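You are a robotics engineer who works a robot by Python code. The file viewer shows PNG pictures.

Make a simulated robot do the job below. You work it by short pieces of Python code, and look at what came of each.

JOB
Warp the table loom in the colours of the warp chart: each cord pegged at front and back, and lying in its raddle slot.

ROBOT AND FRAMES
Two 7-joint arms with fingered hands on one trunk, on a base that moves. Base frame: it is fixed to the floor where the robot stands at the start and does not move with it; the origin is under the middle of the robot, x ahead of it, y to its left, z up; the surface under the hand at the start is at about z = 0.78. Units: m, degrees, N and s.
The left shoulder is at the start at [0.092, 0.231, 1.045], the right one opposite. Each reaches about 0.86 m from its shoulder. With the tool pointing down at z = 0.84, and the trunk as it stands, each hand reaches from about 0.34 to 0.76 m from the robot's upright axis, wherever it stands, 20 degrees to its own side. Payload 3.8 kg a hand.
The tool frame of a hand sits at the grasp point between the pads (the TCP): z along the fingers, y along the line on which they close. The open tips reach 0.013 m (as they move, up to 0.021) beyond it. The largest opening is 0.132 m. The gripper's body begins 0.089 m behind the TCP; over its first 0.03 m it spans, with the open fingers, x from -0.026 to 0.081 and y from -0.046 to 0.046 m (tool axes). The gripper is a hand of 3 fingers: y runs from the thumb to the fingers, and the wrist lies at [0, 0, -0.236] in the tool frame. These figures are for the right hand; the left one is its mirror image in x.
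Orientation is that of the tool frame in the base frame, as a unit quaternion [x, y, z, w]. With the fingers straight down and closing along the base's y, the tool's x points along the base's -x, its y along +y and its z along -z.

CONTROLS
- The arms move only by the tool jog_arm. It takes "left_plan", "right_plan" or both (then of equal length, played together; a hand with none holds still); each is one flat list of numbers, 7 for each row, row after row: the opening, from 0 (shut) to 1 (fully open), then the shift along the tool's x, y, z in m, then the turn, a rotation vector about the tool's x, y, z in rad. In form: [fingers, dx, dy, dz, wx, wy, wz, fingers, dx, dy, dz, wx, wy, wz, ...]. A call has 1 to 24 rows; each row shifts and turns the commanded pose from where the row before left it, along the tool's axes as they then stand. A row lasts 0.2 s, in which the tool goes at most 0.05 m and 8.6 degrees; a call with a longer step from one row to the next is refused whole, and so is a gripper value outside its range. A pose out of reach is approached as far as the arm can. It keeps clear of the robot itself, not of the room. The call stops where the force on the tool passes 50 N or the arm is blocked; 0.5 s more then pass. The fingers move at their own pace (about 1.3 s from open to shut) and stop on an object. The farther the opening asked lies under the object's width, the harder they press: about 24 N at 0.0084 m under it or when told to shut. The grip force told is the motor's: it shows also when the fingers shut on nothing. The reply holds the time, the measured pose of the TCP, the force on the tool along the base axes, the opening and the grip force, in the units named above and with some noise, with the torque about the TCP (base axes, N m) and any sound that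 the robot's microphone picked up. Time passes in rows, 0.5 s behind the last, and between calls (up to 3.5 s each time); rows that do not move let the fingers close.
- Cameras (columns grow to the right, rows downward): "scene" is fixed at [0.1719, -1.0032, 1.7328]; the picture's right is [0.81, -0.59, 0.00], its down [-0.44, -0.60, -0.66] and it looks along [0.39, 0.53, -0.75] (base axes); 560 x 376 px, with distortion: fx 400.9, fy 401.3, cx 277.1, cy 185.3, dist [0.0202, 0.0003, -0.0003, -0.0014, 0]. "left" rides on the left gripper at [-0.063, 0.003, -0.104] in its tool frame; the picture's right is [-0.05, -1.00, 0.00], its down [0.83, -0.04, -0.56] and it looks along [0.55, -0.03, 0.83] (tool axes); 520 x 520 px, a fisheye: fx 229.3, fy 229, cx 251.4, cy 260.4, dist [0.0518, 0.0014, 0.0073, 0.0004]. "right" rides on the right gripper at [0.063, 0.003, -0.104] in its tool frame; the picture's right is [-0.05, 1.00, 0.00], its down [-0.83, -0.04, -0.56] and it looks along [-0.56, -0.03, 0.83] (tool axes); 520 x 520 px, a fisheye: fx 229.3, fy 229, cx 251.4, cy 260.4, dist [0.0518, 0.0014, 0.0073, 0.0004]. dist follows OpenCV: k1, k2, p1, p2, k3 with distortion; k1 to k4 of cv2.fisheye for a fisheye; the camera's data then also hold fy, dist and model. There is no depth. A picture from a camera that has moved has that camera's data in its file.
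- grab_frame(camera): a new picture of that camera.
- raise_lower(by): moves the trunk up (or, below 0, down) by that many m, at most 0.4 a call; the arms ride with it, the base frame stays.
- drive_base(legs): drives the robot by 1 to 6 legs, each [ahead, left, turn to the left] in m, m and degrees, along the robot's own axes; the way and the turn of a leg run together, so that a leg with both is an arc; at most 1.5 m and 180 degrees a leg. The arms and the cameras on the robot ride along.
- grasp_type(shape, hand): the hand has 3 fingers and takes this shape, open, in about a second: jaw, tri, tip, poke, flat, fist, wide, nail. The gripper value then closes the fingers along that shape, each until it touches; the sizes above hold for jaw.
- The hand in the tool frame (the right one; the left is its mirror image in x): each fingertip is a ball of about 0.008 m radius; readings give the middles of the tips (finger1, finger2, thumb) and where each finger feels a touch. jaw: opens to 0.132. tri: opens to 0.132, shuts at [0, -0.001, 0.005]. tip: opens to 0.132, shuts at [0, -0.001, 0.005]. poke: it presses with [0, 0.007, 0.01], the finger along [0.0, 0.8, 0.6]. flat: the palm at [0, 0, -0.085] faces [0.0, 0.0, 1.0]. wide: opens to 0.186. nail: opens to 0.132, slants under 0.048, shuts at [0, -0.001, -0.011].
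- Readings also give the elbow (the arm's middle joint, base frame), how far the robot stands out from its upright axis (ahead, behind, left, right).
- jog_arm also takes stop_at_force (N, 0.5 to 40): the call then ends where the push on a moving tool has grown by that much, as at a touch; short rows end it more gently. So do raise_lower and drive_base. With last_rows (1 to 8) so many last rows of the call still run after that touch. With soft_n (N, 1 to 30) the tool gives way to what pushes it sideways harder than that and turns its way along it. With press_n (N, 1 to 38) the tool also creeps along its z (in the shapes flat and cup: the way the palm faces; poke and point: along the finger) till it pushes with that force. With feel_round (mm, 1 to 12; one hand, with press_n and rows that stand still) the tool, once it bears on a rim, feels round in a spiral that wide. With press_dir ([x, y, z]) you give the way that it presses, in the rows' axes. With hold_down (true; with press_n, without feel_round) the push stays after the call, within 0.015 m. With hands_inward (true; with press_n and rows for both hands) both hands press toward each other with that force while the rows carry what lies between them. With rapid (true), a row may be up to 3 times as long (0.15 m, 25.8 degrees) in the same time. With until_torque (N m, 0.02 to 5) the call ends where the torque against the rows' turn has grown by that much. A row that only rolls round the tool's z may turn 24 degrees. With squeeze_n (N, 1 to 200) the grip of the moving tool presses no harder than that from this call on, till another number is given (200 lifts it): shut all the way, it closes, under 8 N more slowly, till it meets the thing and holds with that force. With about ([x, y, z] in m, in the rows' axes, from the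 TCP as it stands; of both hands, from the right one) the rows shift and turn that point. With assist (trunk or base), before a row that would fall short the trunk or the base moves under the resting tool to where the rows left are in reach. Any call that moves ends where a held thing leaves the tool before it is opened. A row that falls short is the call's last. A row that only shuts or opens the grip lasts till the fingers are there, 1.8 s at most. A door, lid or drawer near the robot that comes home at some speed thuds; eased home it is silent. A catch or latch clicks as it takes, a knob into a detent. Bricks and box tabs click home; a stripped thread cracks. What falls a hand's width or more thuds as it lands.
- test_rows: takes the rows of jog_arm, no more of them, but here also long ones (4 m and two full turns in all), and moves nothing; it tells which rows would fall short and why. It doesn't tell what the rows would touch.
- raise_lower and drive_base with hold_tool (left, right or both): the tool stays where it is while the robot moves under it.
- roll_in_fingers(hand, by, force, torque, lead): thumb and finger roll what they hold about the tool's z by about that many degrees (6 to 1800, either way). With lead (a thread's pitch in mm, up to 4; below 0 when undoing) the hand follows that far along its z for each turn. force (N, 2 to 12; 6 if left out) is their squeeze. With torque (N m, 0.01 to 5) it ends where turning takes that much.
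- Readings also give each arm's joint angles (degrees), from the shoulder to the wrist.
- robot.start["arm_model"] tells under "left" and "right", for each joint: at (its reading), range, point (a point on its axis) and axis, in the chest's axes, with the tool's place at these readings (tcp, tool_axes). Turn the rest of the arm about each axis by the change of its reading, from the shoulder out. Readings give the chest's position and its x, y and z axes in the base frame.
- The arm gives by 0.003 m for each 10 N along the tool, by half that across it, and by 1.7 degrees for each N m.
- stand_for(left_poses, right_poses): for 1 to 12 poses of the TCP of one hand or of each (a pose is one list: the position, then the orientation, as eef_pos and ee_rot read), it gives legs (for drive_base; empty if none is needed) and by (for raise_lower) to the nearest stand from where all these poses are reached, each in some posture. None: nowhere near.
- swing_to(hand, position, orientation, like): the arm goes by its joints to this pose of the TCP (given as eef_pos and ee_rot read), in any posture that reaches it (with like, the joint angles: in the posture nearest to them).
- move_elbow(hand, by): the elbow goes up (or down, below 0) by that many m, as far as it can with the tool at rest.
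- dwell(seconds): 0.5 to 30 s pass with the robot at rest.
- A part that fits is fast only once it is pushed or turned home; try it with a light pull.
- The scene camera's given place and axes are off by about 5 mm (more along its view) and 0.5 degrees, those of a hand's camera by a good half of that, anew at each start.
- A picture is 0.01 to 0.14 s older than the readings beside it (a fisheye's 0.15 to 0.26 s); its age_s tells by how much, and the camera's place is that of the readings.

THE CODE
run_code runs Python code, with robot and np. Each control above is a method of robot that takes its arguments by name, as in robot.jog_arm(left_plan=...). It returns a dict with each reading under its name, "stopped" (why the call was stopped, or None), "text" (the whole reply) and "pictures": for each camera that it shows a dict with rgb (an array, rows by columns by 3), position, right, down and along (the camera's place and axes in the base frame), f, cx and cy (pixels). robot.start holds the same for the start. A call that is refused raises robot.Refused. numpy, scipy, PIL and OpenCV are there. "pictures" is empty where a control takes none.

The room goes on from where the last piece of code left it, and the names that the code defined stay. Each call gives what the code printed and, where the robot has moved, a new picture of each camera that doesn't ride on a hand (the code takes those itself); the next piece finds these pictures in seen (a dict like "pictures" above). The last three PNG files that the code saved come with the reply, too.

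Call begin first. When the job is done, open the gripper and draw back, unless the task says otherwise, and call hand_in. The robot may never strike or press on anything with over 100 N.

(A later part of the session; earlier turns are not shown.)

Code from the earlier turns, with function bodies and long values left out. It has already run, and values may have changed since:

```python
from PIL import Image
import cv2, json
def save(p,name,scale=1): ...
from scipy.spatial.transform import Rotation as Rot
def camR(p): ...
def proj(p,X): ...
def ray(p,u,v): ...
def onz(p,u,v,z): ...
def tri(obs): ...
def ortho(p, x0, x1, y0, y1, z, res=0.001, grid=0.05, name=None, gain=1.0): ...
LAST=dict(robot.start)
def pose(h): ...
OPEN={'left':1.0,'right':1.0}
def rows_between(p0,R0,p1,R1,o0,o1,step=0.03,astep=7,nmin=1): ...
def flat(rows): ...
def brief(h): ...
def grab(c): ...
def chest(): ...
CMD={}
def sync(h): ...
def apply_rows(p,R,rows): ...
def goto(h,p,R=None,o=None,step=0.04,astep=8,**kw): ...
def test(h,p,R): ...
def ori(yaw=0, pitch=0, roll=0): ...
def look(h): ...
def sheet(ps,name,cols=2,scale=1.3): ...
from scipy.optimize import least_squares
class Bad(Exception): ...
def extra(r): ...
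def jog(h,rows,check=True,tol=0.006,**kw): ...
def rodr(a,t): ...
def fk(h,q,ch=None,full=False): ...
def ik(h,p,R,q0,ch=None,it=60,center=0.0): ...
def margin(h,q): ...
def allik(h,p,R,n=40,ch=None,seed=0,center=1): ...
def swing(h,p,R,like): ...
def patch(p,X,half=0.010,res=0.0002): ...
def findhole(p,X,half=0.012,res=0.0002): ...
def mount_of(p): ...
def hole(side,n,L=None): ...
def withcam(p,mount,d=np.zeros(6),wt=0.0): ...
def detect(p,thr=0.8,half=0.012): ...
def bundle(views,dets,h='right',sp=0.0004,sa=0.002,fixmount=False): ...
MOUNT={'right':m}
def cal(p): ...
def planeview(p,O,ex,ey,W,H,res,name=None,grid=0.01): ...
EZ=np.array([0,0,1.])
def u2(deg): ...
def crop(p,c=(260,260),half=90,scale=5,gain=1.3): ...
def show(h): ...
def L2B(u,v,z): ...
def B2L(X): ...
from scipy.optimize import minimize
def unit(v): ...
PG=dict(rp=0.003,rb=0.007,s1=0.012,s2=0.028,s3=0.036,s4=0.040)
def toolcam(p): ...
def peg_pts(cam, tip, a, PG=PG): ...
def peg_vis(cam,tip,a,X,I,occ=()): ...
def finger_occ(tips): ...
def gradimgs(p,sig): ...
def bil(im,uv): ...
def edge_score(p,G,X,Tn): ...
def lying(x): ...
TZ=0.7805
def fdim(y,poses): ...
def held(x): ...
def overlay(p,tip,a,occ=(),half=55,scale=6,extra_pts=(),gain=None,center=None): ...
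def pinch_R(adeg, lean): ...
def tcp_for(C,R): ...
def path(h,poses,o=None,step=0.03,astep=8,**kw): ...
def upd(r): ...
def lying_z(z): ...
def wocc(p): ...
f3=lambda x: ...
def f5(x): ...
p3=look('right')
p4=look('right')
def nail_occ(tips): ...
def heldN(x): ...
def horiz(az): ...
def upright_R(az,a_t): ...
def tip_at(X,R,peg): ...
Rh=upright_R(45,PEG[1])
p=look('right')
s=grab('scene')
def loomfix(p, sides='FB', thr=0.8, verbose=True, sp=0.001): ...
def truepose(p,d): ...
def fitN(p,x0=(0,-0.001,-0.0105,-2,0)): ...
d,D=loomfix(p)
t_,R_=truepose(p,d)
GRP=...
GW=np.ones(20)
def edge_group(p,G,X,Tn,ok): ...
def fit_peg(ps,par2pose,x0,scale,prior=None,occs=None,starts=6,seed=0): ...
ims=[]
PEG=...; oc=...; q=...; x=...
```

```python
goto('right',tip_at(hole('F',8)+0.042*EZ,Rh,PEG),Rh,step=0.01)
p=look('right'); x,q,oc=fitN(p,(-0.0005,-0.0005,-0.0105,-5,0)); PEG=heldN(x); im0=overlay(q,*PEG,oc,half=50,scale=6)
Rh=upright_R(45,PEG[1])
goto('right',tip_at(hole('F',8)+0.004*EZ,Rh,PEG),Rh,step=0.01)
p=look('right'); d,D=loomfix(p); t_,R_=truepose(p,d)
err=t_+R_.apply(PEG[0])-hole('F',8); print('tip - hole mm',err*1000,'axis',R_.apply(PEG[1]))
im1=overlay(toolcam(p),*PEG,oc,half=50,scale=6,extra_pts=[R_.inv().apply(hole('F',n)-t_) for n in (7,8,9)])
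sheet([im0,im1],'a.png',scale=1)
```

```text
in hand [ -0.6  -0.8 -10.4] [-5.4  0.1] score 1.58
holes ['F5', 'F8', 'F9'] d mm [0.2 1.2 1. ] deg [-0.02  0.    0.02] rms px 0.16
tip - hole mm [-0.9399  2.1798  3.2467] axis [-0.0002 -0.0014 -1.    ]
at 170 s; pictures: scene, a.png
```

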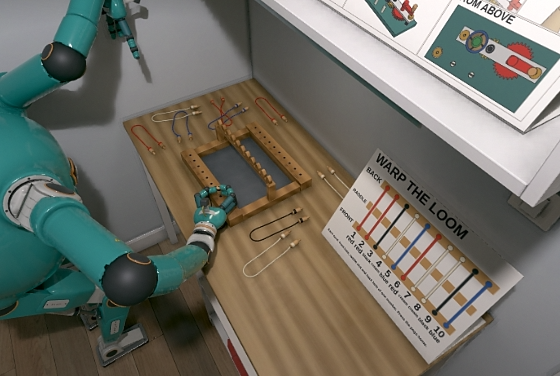

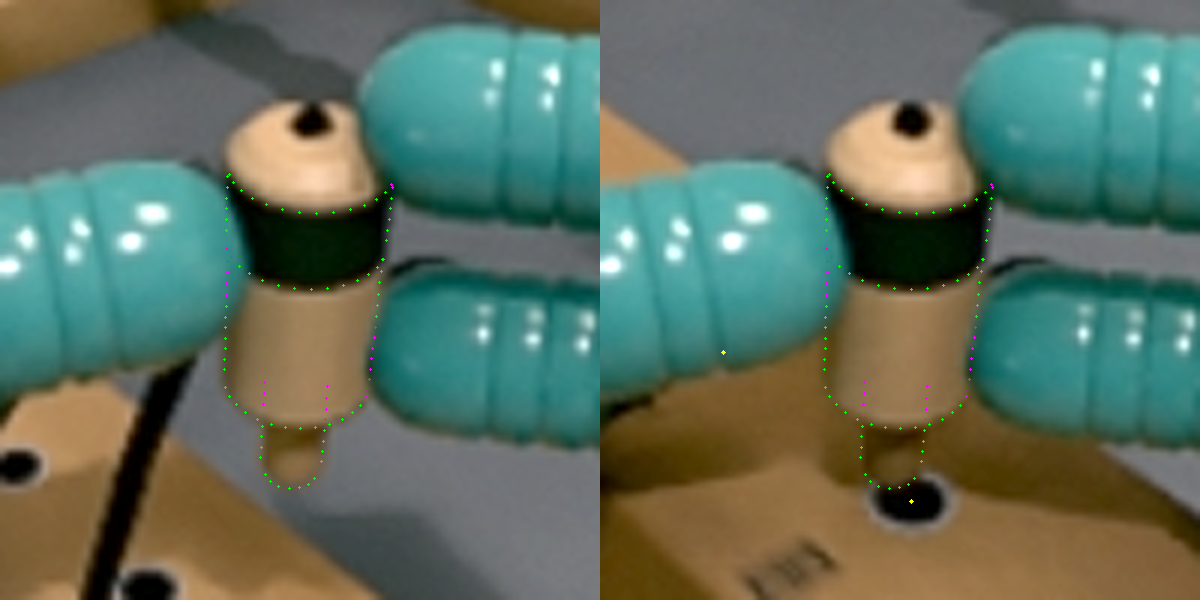

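```python
def move(h,dv,**kw): return goto(h,CMD[h][0]+np.array(dv,float),**kw)
move('right',[-err[0],-err[1],0])
p=look('right'); d,D=loomfix(p); t_,R_=truepose(p,d)
err=t_+R_.apply(PEG[0])-hole('F',8); print('tip - hole mm',err*1000)
ims=[overlay(toolcam(p),*PEG,oc,half=50,scale=5)]
z0=CMD['right'][0][2]-err[2]
for k in range(6):
    r=move('right',[0,0,-0.0015],stop_at_force=4)
    upd(robot.dwell(seconds=0.5))
    print('cmd depth %.1f'%((z0-CMD['right'][0][2])*1000),'meas %.1f'%((z0-pose('right')[0][2])*1000),LAST['right_mean force'],LAST.get('right_touch'))
    if r['stopped'] or LAST['right_mean force'][2]>2.5: break
p=look('right'); d,D=loomfix(p); t_,R_=truepose(p,d)
err=t_+R_.apply(PEG[0])-hole('F',8); print('tip - hole mm',err*1000)
ims.append(overlay(toolcam(p),*PEG,oc,half=50,scale=5)); sheet(ims,'a.png',scale=1.2)
```

```text
holes ['F5', 'F8', 'F9'] d mm [-0.2  1.4  0. ] deg [ 0.01  0.   -0.02] rms px 0.25
tip - hole mm [ 0.6706 -0.2975  3.2179]
cmd depth -1.7 meas 0.3 [0.01, -0.02, 0.39] [[0.0079, 0.0054, -0.01], [-0.0111, 0.0046, -0.0097], [-0.0015, -0.0085, -0.0113]]
cmd depth -0.2 meas 1.9 [-0.24, -0.44, 0.46] [[0.008, 0.0059, -0.0103], [-0.0114, 0.0051, -0.0093], [-0.0012, -0.0088, -0.0109]]
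cmd depth 1.3 meas 2.6 [-0.07, 0.09, 0.88] [[0.0078, 0.0058, -0.0099], [-0.011, 0.0053, -0.0099], [-0.0009, -0.0073, -0.0104]]
cmd depth 2.8 meas 3.7 [-0.13, 0.06, 1.77] [[0.0078, 0.0066, -0.0085], [-0.0112, 0.0056, -0.0109], [-0.0018, -0.0073, -0.0111]]
cmd depth 4.3 meas 6.1 [-0.5, -0.04, 2.53] [[0.0086, 0.0065, -0.0083], [-0.0103, 0.0053, -0.01], [-0.0014, -0.0074, -0.0103]]
holes ['F9'] d mm [0.8 0.1 0.7] deg [-0.   -0.    0.01] rms px 0.04
tip - hole mm [ 1.2192 -0.2392 -4.6365]
at 177 s; pictures: scene, a.png
```

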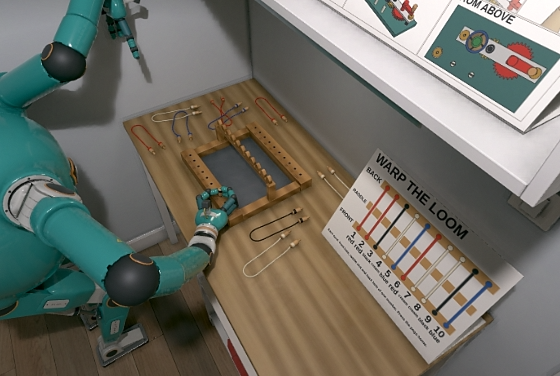

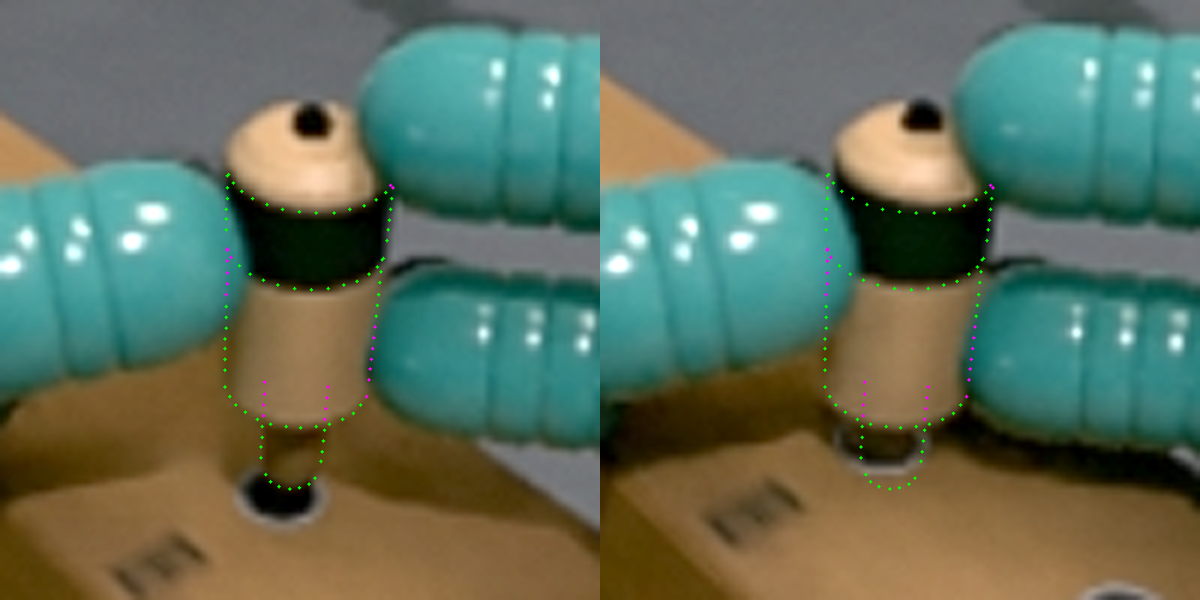

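```python
move('right',[-0.0007,0.0003,0])
for k in range(3):
    r=move('right',[0,0,-0.001],stop_at_force=4)
    upd(robot.dwell(seconds=0.5))
    print('cmd depth %.1f'%((z0-CMD['right'][0][2])*1000),'meas %.1f'%((z0-pose('right')[0][2])*1000),LAST['right_mean force'],LAST['right_wrist_torque'],LAST.get('right_touch'))
    if r['stopped'] or LAST['right_mean force'][2]>4.5: break
p=look('right'); ims=[overlay(toolcam(p),*PEG,oc,half=50,scale=5)]
jog('right',[[0.15,0,0,0,0,0,0]]*3); show('right')
p=look('right'); ims.append(overlay(toolcam(p),*PEG,oc,half=50,scale=5)); show('right'); sheet(ims,'a.png',scale=1.2)
```

```text
cmd depth 5.3 meas 6.1 [0.32, 0.23, 2.65] [-0.01, 0.08, 0.01] [[0.0079, 0.0061, -0.0083], [-0.0112, 0.0055, -0.0109], [-0.0006, -0.0069, -0.0102]]
cmd depth 6.3 meas 6.4 [0.12, -0.38, 4.79] [-0.09, 0.05, 0.0] [[0.008, 0.0061, -0.0084], [-0.0104, 0.0058, -0.0107], [-0.0006, -0.0065, -0.0099]]
{'eef_pos': [0.4966, -0.2681, 0.8421], 'contact_force': [0.0, 0.9, 0.7], 'wrist_torque': [0.03, -0.02, 0.02], 'width': 0.02, 'grip_force': 0.1, 'fingertips': [[0.0119, 0.0181, -0.0118], [-0.0117, 0.018, -0.011], [-0.001, -0.0185, -0.0123]], 'mean force': [-0.21, -0.24, 0.5]}
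{'eef_pos': [0.4966, -0.2681, 0.8421], 'contact_force': [0.9, -0.8, -0.4], 'wrist_torque': [0.03, 0.02, 0.0], 'width': 0.0204, 'grip_force': 0.0, 'fingertips': [[0.0119, 0.0181, -0.0118], [-0.0117, 0.018, -0.011], [-0.001, -0.0185, -0.0123]], 'mean force': [0.03, -0.01, 0.15]}
at 182 s; pictures: scene, a.png
```

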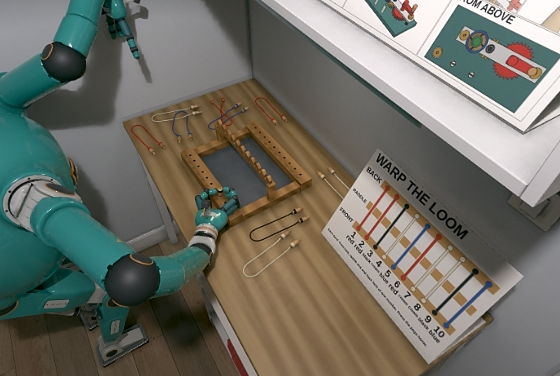

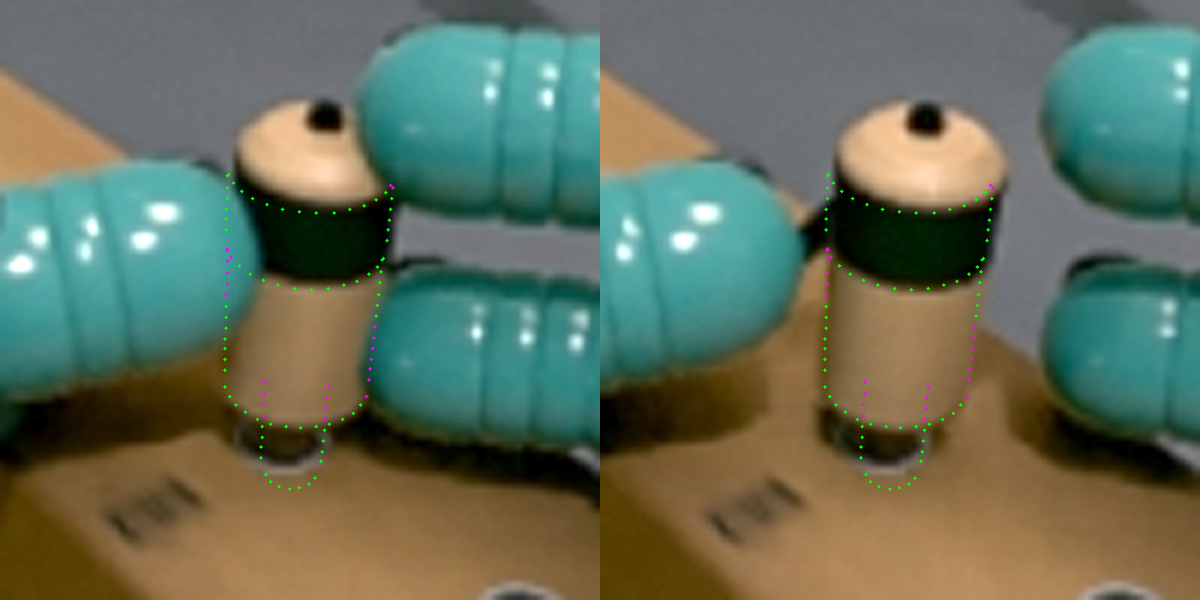

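```python
pN=p
move('right',[0,0,0.045],step=0.012)
p=look('right'); save(p,'a.png',1.6)
def onx(q,u,v,x):
    w=ray(q,u,v); return q['position']+w*(x-q['position'][0])/w[0]
q=toolcam(p)
print('nail w8 ',[ (onx(q,u/1.7,v/1.7,xx)*1000).round() for u,v,xx in [(560,388,0.021),(675,443,0.022),(310,437,0.009),(203,494,0.010)]])
print('tip w23 ',[ (onx(q,u/2,v/2,xx)*1000).round() for u,v,xx in [(658,445,0.021),(765,513,0.022),(393,505,0.009),(270,577,0.010)]])
print('jaw open',[ (onx(q,u/2,v/2,xx)*1000).round() for u,v,xx in [(798,455,0.021),(835,530,0.022),(240,517,0.009),(222,595,0.010)]])
path('right',[([0.48,-0.27,0.90],ori(45,-45)),([0.48,-0.27,0.90],ori(60))]); brief('right')
goto('right',[0.46,-0.27,0.885],ori(94))
pa=cal(look('right')); save(pa,'b.png',1.6)
```

```text
nail w8  [array([ 21.,  32., -19.]), array([ 22.,  50., -47.]), array([  9., -35., -19.]), array([ 10., -57., -44.])]
tip w23  [array([ 21.,  34., -13.]), array([ 22.,  46., -44.]), array([  9., -29., -15.]), array([ 10., -50., -42.])]
jaw open [array([ 21.,  69., -19.]), array([ 22.,  57., -51.]), array([  9., -71., -17.]), array([ 10., -59., -48.])]
right p [ 0.4802 -0.2683  0.8977] z [-0.002 -0.008 -1.   ] y [-0.864  0.504 -0.002] F [-0.5, -1.0, -0.6] w 0.0204 g 0.1 q [99.8, 81.3, -49.2, 111.4, -80.6, 103.0, 86.1] elb [0.2938, -0.486, 1.0664]
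at 192 s; pictures: scene, a.png, b.png
```

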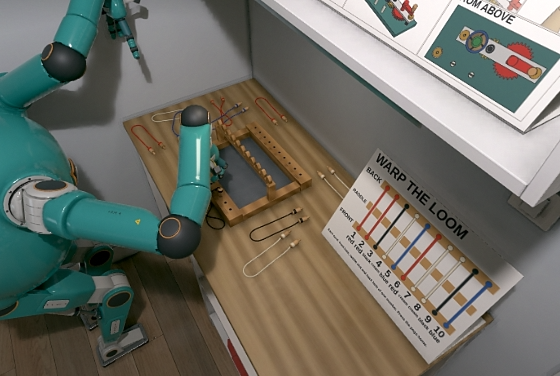

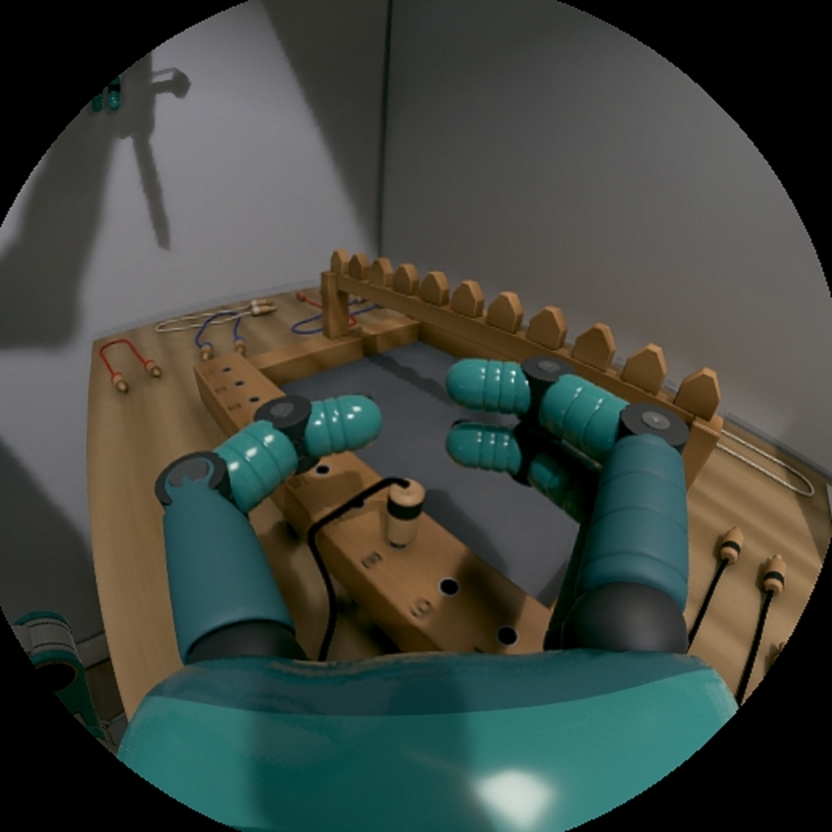

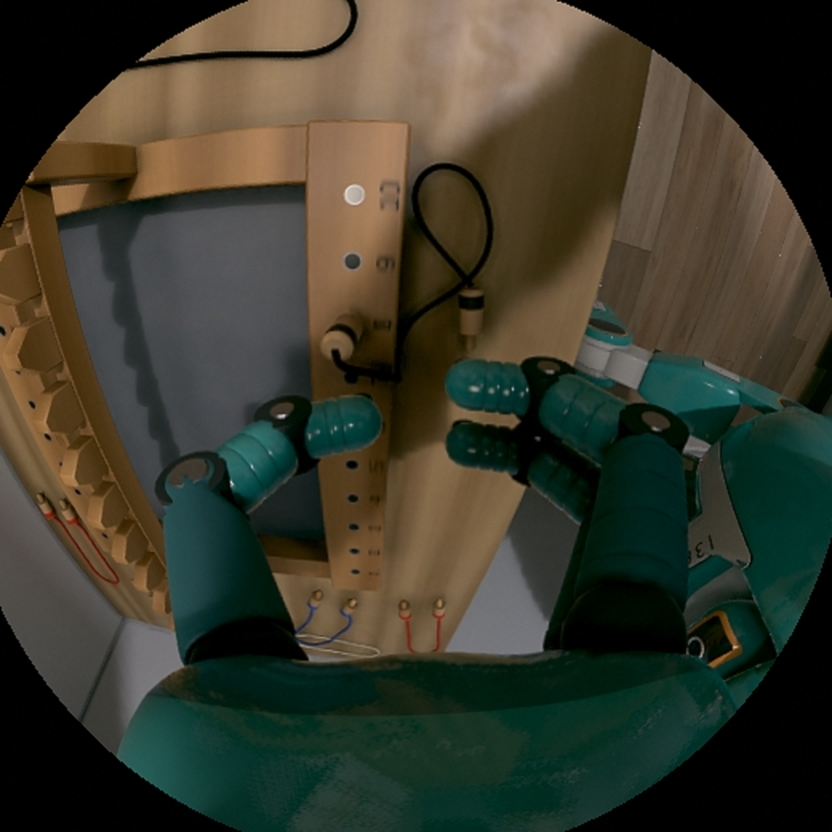

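```python
x,sc_=fit_peg([pa],lying,[0.4245,-0.2685,94],[0.0015,0.0015,3]); print(x,sc_)
goto('right',[0.42,-0.27,0.90],ori(184))
upd(robot.grasp_type(shape='tip',hand='right')); OPEN['right']=1.0
jog('right',[[1.0,0,0,0,0,0,0]]*3)
c=np.array([x[0],x[1],0])-0.003*u2(x[2]); R=ori(x[2]+180)
T=c+R.apply([0,0.021-0.074,0])
goto('right',[T[0],T[1],0.88],R); brief('right')
goto('right',[T[0],T[1],0.83],R,step=0.02)
p1=look('right')
r=goto('right',[T[0],T[1],0.7972],R,step=0.005,stop_at_force=3)
p2=look('right'); show('right')
sheet([p1,p2],'a.png')
```

```text
[ 0.4237 -0.2677 95.4269] 1.4415441599139411
right p [ 0.371  -0.2752  0.8789] z [ 0.    -0.006 -1.   ] y [ 0.996  0.092 -0.   ] F [-0.6, 0.2, 0.2] w 0.1315 g 0.0 q [77.5, 91.3, -26.7, 134.4, -75.0, 100.2, -118.7] elb [0.2286, -0.5297, 1.0555]
{'eef_pos': [0.3713, -0.2746, 0.7959], 'contact_force': [0.1, 1.2, -0.1], 'wrist_torque': [0.0, -0.02, 0.01], 'width': 0.1315, 'grip_force': 0.0, 'fingertips': [[0.0124, 0.0741, 0.0048], [-0.0123, 0.0733, 0.0055], [0.0002, -0.0756, 0.0034]], 'mean force': [-0.24, -0.02, 0.5]}
at 204 s; pictures: scene, a.png
```

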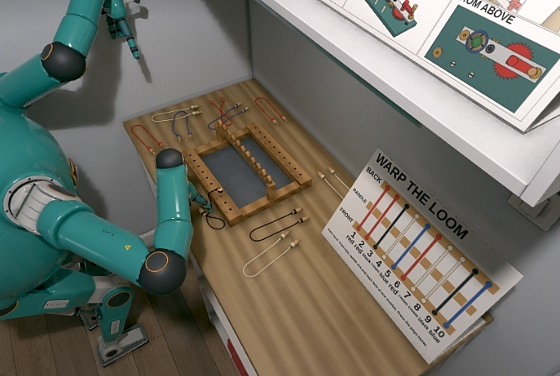

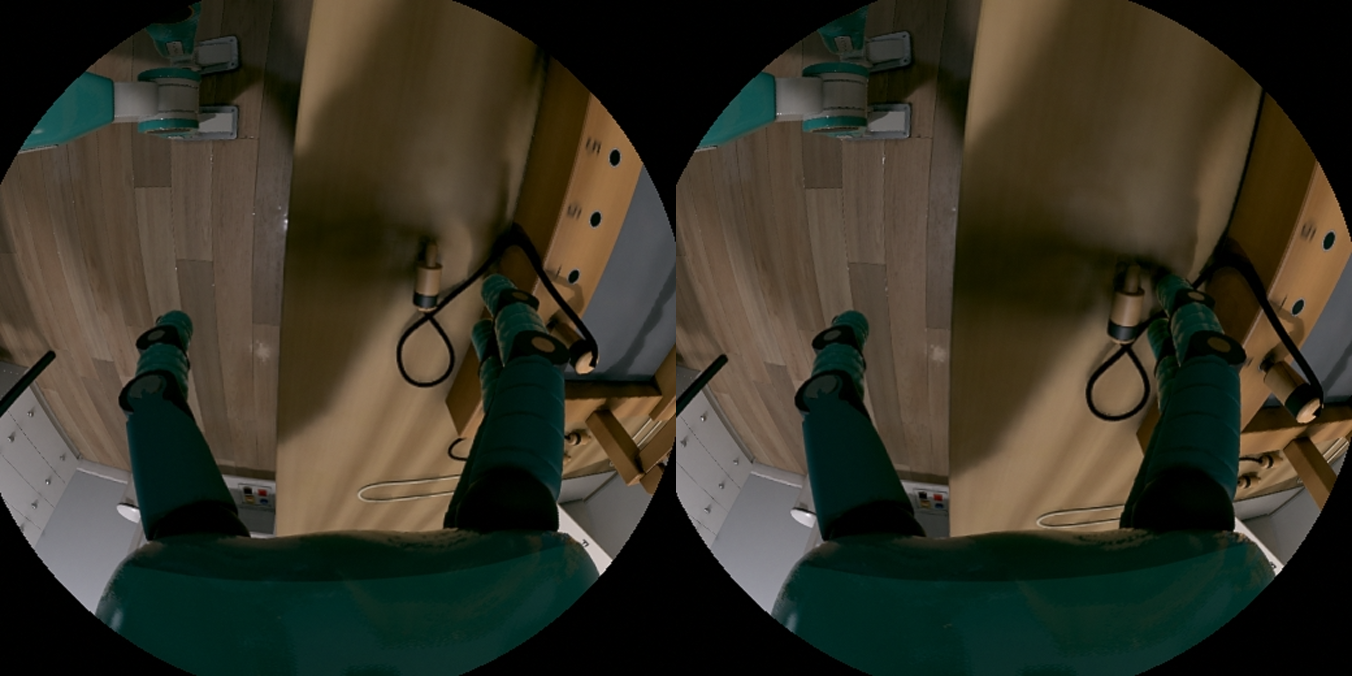

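```python
goto('right',CMD['right'][0]+R.apply([0,-0.030,0]),R,step=0.002)
move('right',[0.004,0,0.02]); move('right',[0.01,0,0.07])
jog('right',[[0.165,0,0,0,0,0,0]]*6,squeeze_n=8)
goto('right',[0.40,-0.27,0.88],ori(185)); goto('right',[0.40,-0.262,0.85],ori(95))
p=cal(look('right'))
ortho(p,0.35,0.46,-0.33,-0.21,TZ+0.0065,res=0.0002,grid=0.01,name='b.png',gain=1.5)
```

```text
at 218 s; pictures: scene, b.png
```

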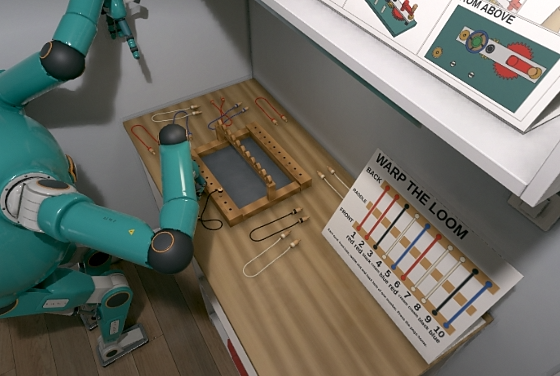

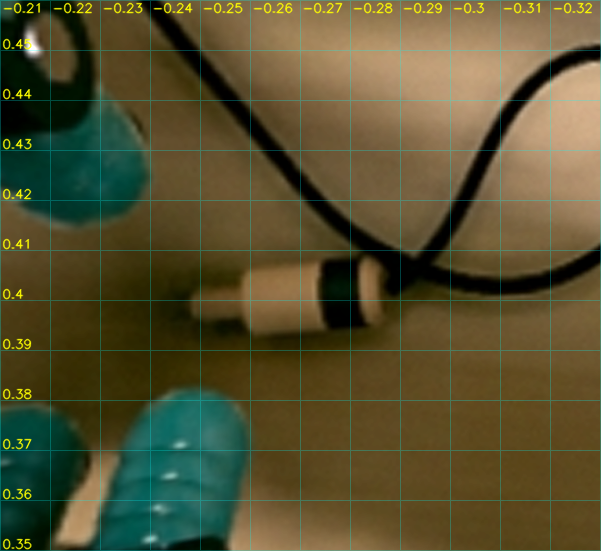

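```python
x,sc_=fit_peg([p],lying,[0.4005,-0.267,95],[0.0015,0.0015,3],occs=[wocc(p)]); print(x,sc_)
tip,a=lying(x); off=CMD['right'][0]-p['tcp'][0]; print('off',off)
R=ori(x[2]); T=tip-0.026*a+R.apply([0,0.0006,0])+0.5*off
goto('right',[T[0],T[1],0.815],R,o=0.28)
r=goto('right',[T[0],T[1],0.7955],R,step=0.005,stop_at_force=3)
p1=look('right')
jog('right',[[0.13,0,0,0,0,0,0]]*3)
r=goto('right',[T[0],T[1],0.79],R,step=0.002,stop_at_force=2); show('right')
jog('right',[[0.0,0,0,0,0,0,0]]*5,squeeze_n=8); show('right')
move('right',[0,0,0.02],step=0.007)
p2=look('right'); show('right')
robot.dwell(seconds=15); p3=look('right'); show('right')
sheet([crop(p_,(255,255),50,5,1.8) for p_ in (p1,p2,p3)],'a.png',cols=3,scale=1)
```

```text
[ 0.4005 -0.2694 94.8747] 1.6183888973805536
off [-0.0002 -0.0018  0.0026]
stopped in row 3 (right hand): the held thing left the tool; the commanded pose is now the measured one
Traceback (most recent call last):
  File "code37", line 8, in <module>
    jog('right',[[0.13,0,0,0,0,0,0]]*3)
    ~~~^^^^^^^^^^^^^^^^^^^^^^^^^^^^^^^^
  File "code6", line 20, in jog
    raise Bad('stopped: '+str(r['stopped']))
Bad: stopped: stopped in row 3 (right hand): the held thing left the tool; the commanded pose is now the measured one
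at 222 s; pictures: scene
```

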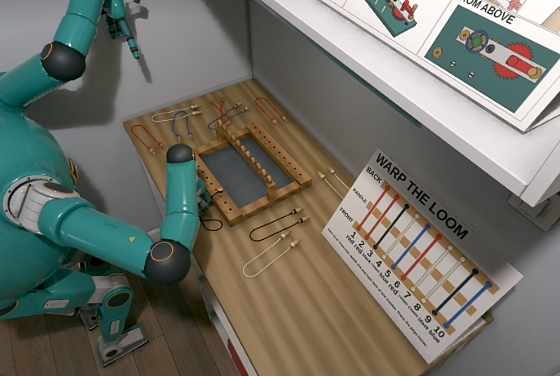

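```python
p2=look('right'); show('right')
sheet([crop(p_,(255,255),70,5,1.8) for p_ in (p1,p2)],'a.png',cols=2,scale=1)
```

```text
{'eef_pos': [0.3998, -0.2762, 0.7949], 'contact_force': [0.0, -0.2, 1.2], 'wrist_torque': [0.03, 0.0, 0.02], 'width': 0.0155, 'grip_force': 0.0, 'fingertips': [[0.0125, 0.017, 0.0066], [-0.0124, 0.0176, 0.0044], [0.0003, -0.0173, 0.0045]], 'mean force': [0.37, -0.17, 1.3], 'touch': [[0.0072, 0.0158, 0.015], [-0.0159, 0.0159, 0.0152], [-0.0052, -0.0192, 0.0151]]}
at 222 s; pictures: scene, a.png
```

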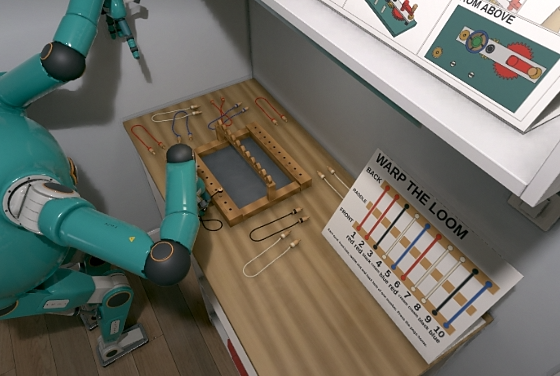

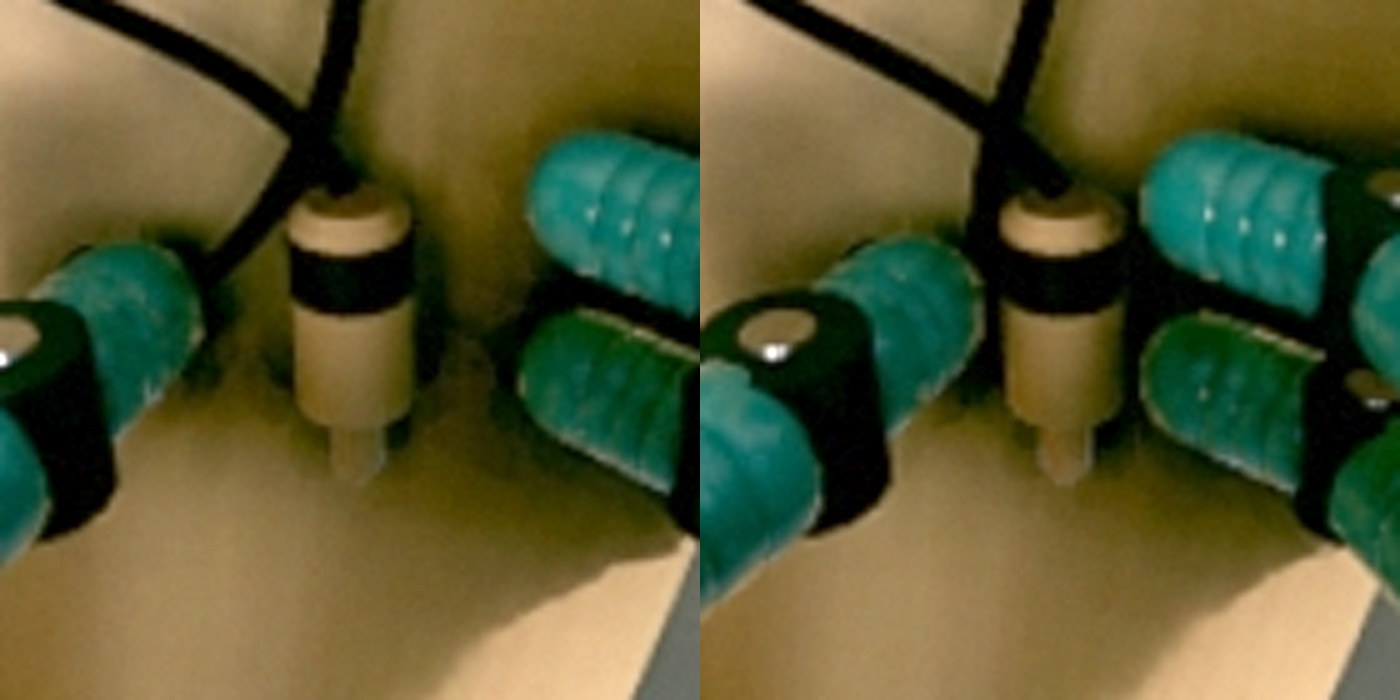

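```python
jog('right',[[0.0,0,0,0,0,0,0]]*5,squeeze_n=8); show('right')
p1=look('right')
move('right',[0,0,0.015],step=0.007)
p2=look('right'); show('right')
robot.dwell(seconds=15); p3=look('right'); show('right')
sheet([crop(p_,(255,255),50,5,1.8) for p_ in (p1,p2,p3)],'a.png',cols=3,scale=1)
```

```text
{'eef_pos': [0.4, -0.2763, 0.7948], 'contact_force': [0.2, -1.2, 2.1], 'wrist_torque': [0.0, -0.02, 0.04], 'width': 0.0077, 'grip_force': 5.4, 'fingertips': [[0.0121, 0.011, 0.0059], [-0.0124, 0.0104, 0.0048], [0.0001, -0.0139, 0.0039]], 'mean force': [-0.15, -0.16, 1.79], 'touch': [[0.0085, 0.0072, 0.0062], [-0.0109, 0.0046, 0.0066], [-0.0018, -0.0095, 0.0074]]}
{'eef_pos': [0.4002, -0.2766, 0.8104], 'contact_force': [0.6, -0.4, 1.0], 'wrist_torque': [-0.01, 0.01, 0.04], 'width': 0.0077, 'grip_force': 5.7, 'fingertips': [[0.0121, 0.011, 0.0059], [-0.0124, 0.0123, 0.0052], [0.0001, -0.0139, 0.0039]], 'mean force': [-0.5, 0.32, -0.04], 'touch': [[0.0088, 0.0066, 0.0076], [-0.0107, 0.0056, 0.0057], [-0.0004, -0.0071, 0.0052]]}
{'eef_pos': [0.4002, -0.2765, 0.8103], 'contact_force': [-0.3, 0.2, 0.3], 'wrist_torque': [-0.01, 0.02, 0.02], 'width': 0.0077, 'grip_force': 5.4, 'fingertips': [[0.0121, 0.011, 0.0059], [-0.0124, 0.0123, 0.0052], [0.0001, -0.0139, 0.0039]], 'mean force': [0.33, 0.31, 0.3], 'touch': [[0.0091, 0.0068, 0.0069], [-0.0114, 0.0055, 0.0065], [-0.0001, -0.0069, 0.0065]]}
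at 241 s; pictures: scene, a.png
```

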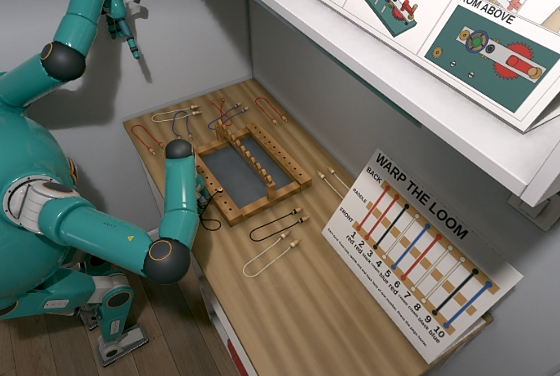

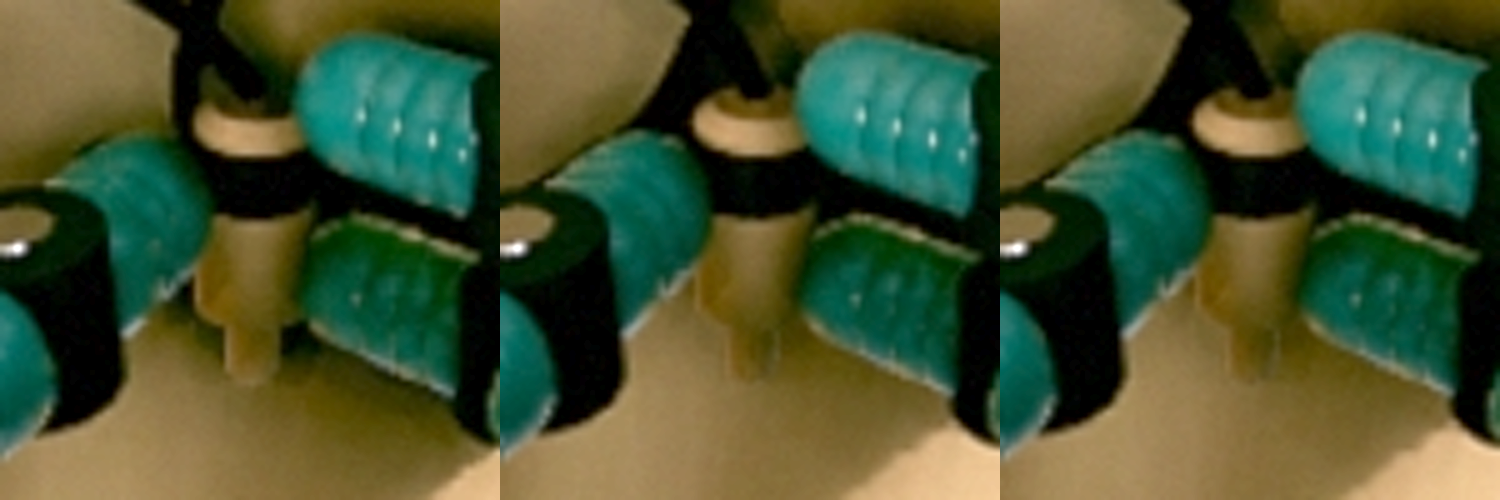

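```python
def fitH(p,z0,x0=None):
    q=toolcam(p); oc=finger_occ(p['tips']) if z0>0 else nail_occ(p['tips'])
    x0=x0 if x0 is not None else (0,-0.001,z0,-3,0)
    x,sc_=fit_peg([q],heldN,x0,[0.001,0.001,0.0005,2,2],occs=[oc],prior=lambda x:0.03*((x[2]-z0)/0.001)**2+0.03*(x[4]/3)**2)
    print('in hand',(x[:3]*1000).round(1),x[3:].round(1),'score %.2f'%sc_); return x,q,oc
def tiperr(side,n,peg,verbose=False):
    p=look('right'); d,D=loomfix(p,verbose=verbose); t_,R_=truepose(p,d)
    err=t_+R_.apply(peg[0])-hole(side,n); print('tip-hole mm',(err*1000).round(1),'axis',R_.apply(peg[1]).round(3),[a[0]+str(a[1]) for a in D])
    p['holes_t']=[R_.inv().apply(hole(side,k)-t_) for k in (n-1,n,n+1) if 1<=k<=10]
    return err,p
def hover(n,az,z0):
    global PEG,Rh,OC
    PEG=heldN([0,-0.001,z0,-3,0]); Rh=upright_R(az,PEG[1])
    goto('right',tip_at(hole('F',n)+0.042*EZ,Rh,PEG),Rh,step=0.02)
    p=look('right'); x,q,OC=fitH(p,z0); PEG=heldN(x); im0=overlay(q,*PEG,OC,half=45,scale=5)
    Rh=upright_R(az,PEG[1])
    goto('right',tip_at(hole('F',n)+0.005*EZ,Rh,PEG),Rh,step=0.012)
    err,p=aim('F',n,PEG)
    return err,[im0,overlay(toolcam(p),*PEG,OC,half=45,scale=5,extra_pts=p['holes_t'])]
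def aim(side,n,peg,h=0.003,tol=0.0006,it=3):
    for k in range(it):
        err,p=tiperr(side,n,peg)
        if np.hypot(*err[:2])<tol or k==it-1: break
        move('right',[-err[0]*0.9,-err[1]*0.9,h-err[2]])
    return err,p
move('right',[0,0,0.06],step=0.015)
Rh=horiz(45)
path('right',[([0.45,-0.19,0.89],ori(45)),([0.47,-0.15,0.895],ori(45,-45)),(hole('F',3)+[-0.006,-0.006,0.07],Rh)]); brief('right')
err,ims=hover(3,45,0.008); show('right')
p=look('right'); sheet(ims+[cv2.resize(p['rgb'],(450,450))],'a.png',cols=3,scale=1.1)
```

```text
Traceback (most recent call last):
  File "code40", line 29, in <module>
    path('right',[([0.45,-0.19,0.89],ori(45)),([0.47,-0.15,0.895],ori(45,-45)),(hole('F',3)+[-0.006,-0.006,0.07],Rh)]); brief('right')
    ~~~~^^^^^^^^^^^^^^^^^^^^^^^^^^^^^^^^^^^^^^^^^^^^^^^^^^^^^^^^^^^^^^^^^^^^^^^^^^^^^^^^^^^^^^^^^^^^^^^^^^^^^^^^^^^^^^
  File "code22", line 8, in path
    return jog(h,rows,**kw)
  File "code6", line 11, in jog
    if 'every row is in reach' not in t: raise Bad('test: '+t)
                                         ^^^^^^^^^^^^^^^^^^^^^
Bad: test: right hand would fall short: row 16, 17, 18, 19, 20, 21, 22, 23, 24 (row 16: joint 4 at its end (1 is at the shoulder); short by 0.002 m and 4.0 degrees; the last pose is in reach with the trunk moved by 0.05 m; with assist the robot looks for a place from which the rows are in reach)
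right fingertips at the last pose, as now bent (base frame): [[0.486, -0.152, 0.881], [0.476, -0.13, 0.879], [0.488, -0.136, 0.904]]
at 242 s; pictures: scene
```

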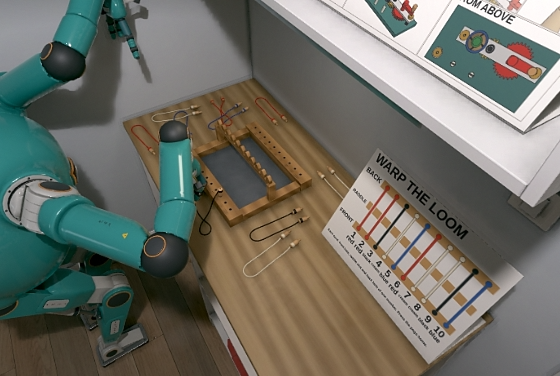

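```python
path('right',[([0.45,-0.19,0.89],ori(85)),([0.48,-0.15,0.895],ori(75,-45)),(hole('F',3)+[-0.006,-0.006,0.07],horiz(65))]); brief('right')
err,ims=hover(3,48,0.008); show('right'); brief('right')
p=look('right'); sheet(ims+[cv2.resize(p['rgb'],(450,450))],'a.png',cols=3,scale=1.1)
```

```text
right p [ 0.4898 -0.1299  0.8921] z [ 0.423  0.906 -0.004] y [ 0.906 -0.423  0.004] F [-0.1, -0.2, 0.9] w 0.0071 g 5.9 q [46.4, 87.4, -35.9, 123.5, -151.0, -21.0, -47.4] elb [0.1877, -0.546, 0.9789]
in hand [-0.4  0.1  8. ] [-7.3  0.3] score 1.62
tip-hole mm [1.2 1.2 4.2] axis [-0.002 -0.005 -1.   ] ['F3']
tip-hole mm [ 0.3 -0.2  4. ] axis [-0.003 -0.005 -1.   ] ['F3']
{'eef_pos': [0.4901, -0.1319, 0.85], 'contact_force': [-0.4, -0.7, -0.3], 'wrist_torque': [0.0, -0.03, -0.02], 'width': 0.007, 'grip_force': 5.4, 'fingertips': [[0.0121, 0.011, 0.0059], [-0.0126, 0.0115, 0.0045], [-0.0001, -0.0119, 0.0033]], 'mean force': [-0.22, 0.03, 0.07], 'touch': [[0.008, 0.0068, 0.0075], [-0.011, 0.0044, 0.0064], [-0.0015, -0.0059, 0.0062]]}
right p [ 0.4901 -0.1319  0.85  ] z [ 0.672  0.741 -0.01 ] y [ 0.735 -0.665  0.128] F [-0.4, -0.7, -0.3] w 0.007 g 5.4 q [24.7, 63.3, -14.6, 131.5, -144.0, 4.7, -79.2] elb [0.1176, -0.5158, 0.8507]
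at 255 s; pictures: scene, a.png
```

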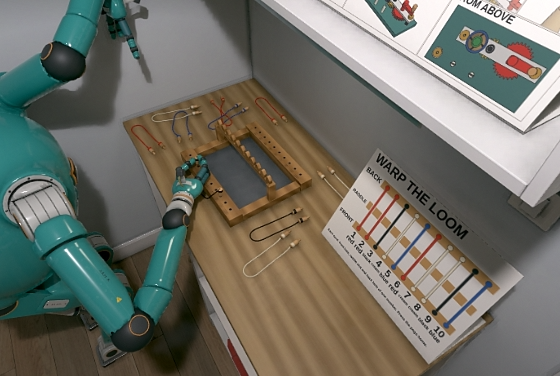

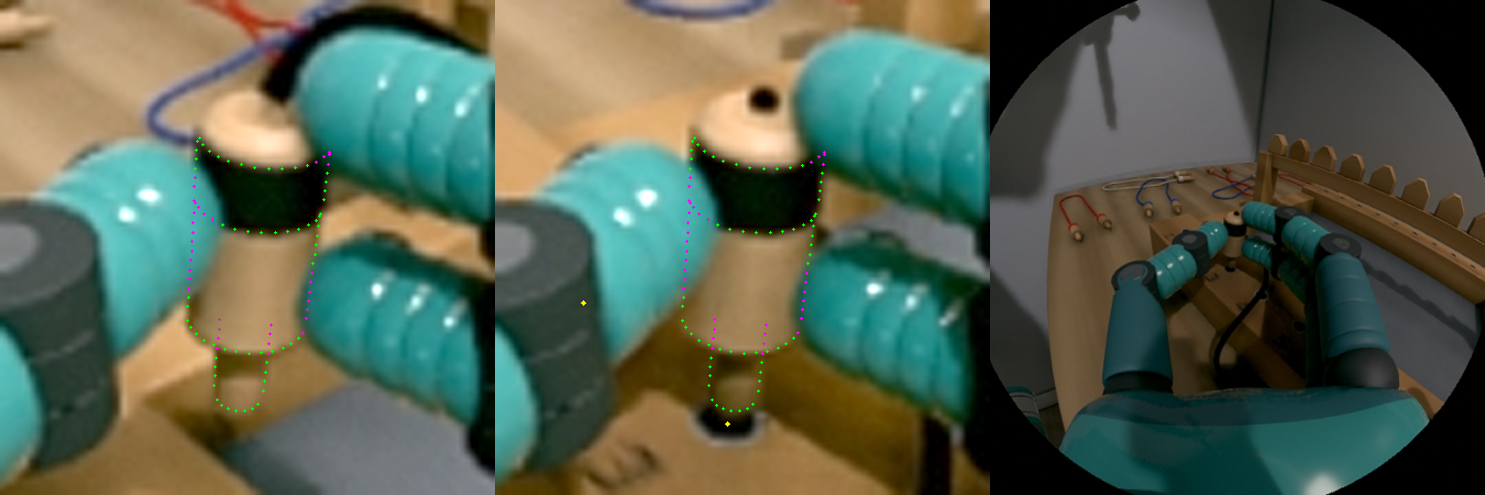

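```python
def push(err,depth,fmax,step=0.0015,h='right'):
    z0=pose(h)[0][2]-err[2]; log=[]
    move(h,[0,0,-(err[2]-0.0005)],step=0.002)
    for k in range(14):
        r=move(h,[0,0,-step],stop_at_force=max(3,fmax))
        upd(robot.dwell(seconds=0.5)); dm=z0-pose(h)[0][2]; F=LAST[h+'_mean force']
        log.append('%.1f:%s'%(dm*1000,np.round(F,1).tolist()))
        if r['stopped'] or F[2]>fmax or dm>depth: break
    print('depth:force',' '.join(log)); return dm,F
push(err,0.0068,4.5,0.001)
p1=look('right'); show('right')
jog('right',[[0.17,0,0,0,0,0,0]]*3); p2=look('right'); show('right')
sheet([overlay(toolcam(p_),*PEG,OC,half=45,scale=6) for p_ in (p1,p2)],'a.png',scale=1)
```

```text
stopped in row 1 (right hand): the held thing left the tool; the commanded pose is now the measured one
depth:force -1.1:[0.0, -0.4, 0.1]
{'eef_pos': [0.4885, -0.1304, 0.8472], 'contact_force': [0.0, 0.4, 0.0], 'wrist_torque': [-0.01, 0.04, 0.0], 'width': 0.0001, 'grip_force': 8.3, 'fingertips': [[0.0111, 0.0026, 0.0045], [-0.0114, 0.0055, 0.0044], [-0.0003, -0.0038, 0.0043]], 'mean force': [0.08, -0.03, -0.09]}
{'eef_pos': [0.4885, -0.1304, 0.8472], 'contact_force': [-0.7, -0.5, -0.2], 'wrist_torque': [-0.02, 0.0, 0.01], 'width': 0.0233, 'grip_force': 0.1, 'fingertips': [[0.0124, 0.0187, 0.0047], [-0.0122, 0.0192, 0.0047], [0.0006, -0.0215, 0.0039]], 'mean force': [-0.06, 0.06, -0.15]}
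at 259 s; pictures: scene, a.png
```

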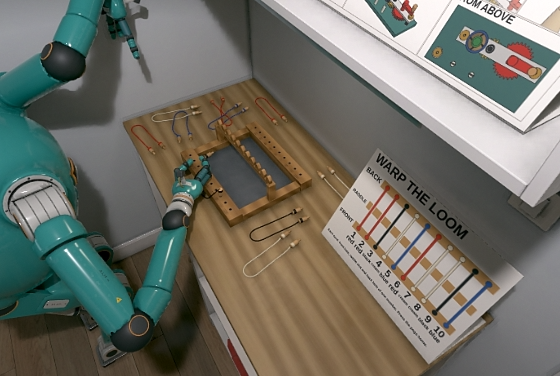

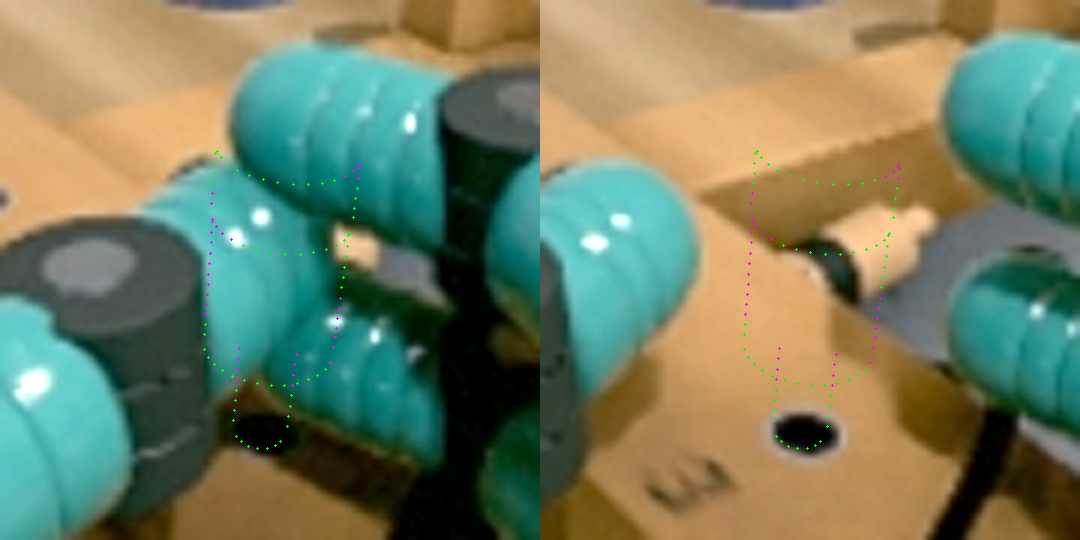

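```python
def qnow(h='right'): return np.array(LAST[h+'_joint angles'],float)
def preview(h,q1,n=7):
    q0=qnow(h); out=[]
    for s in np.linspace(0,1,n):
        pos_,M,pts,_=fk(h,q0+s*(q1-q0),full=True); out.append(np.r_[pos_,pts[3],pts[5],M[:,2]])
    print(np.array(out).round(2))
move('right',[0,0,0.06],step=0.02); 
goto('right',CMD['right'][0]+[0,0,0.02],horiz(70)); brief('right')
q1,e=ik('right',np.array([0.49,-0.17,0.93]),ori(90),[111,82,-62,112,-77,98,58],center=1); print(q1,e); preview('right',q1)
print(test('right',[0.49,-0.15,0.93],ori(80)))
```

```text
right p [ 0.4894 -0.132   0.9261] z [ 0.348  0.937 -0.002] y [ 0.937 -0.348  0.   ] F [0.2, 0.1, 0.0] w 0.0233 g 0.0 q [63.5, 95.0, -51.4, 122.6, -147.0, -28.7, -44.6] elb [0.2029, -0.545, 1.0317]
[131.1384  71.8633 -79.6598 106.7093 -70.7599  93.4231  64.3659] 8.595453930983434e-05
[[ 0.49 -0.13  0.93  0.2  -0.54  1.03  0.41 -0.35  0.93  0.34  0.94 -0.  ]
 [ 0.57 -0.14  0.92  0.23 -0.53  1.03  0.44 -0.33  0.95  0.56  0.82 -0.13]
 [ 0.61 -0.14  0.91  0.26 -0.52  1.03  0.46 -0.3   0.98  0.65  0.68 -0.34]
 [ 0.62 -0.14  0.89  0.28 -0.5   1.05  0.48 -0.27  1.02  0.62  0.54 -0.57]
 [ 0.6  -0.14  0.88  0.31 -0.48  1.07  0.49 -0.24  1.07  0.46  0.4  -0.79]
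 [ 0.55 -0.15  0.89  0.33 -0.45  1.1   0.5  -0.2   1.12  0.24  0.23 -0.94]
 [ 0.49 -0.17  0.93  0.34 -0.43  1.14  0.49 -0.17  1.17  0.    0.   -1.  ]]
right hand would fall short: row 2, 3, 4, 5, 6, 7 (row 2: joint 4 at its end (1 is at the shoulder); short by 0.001 m and 8.0 degrees; another posture of the arm reaches the last pose; with assist the robot looks for a place from which the rows are in reach)
right fingertips at the last pose, as now bent (base frame): [[0.469, -0.158, 0.926], [0.473, -0.134, 0.926], [0.511, -0.153, 0.927]]
at 261 s; pictures: scene
```

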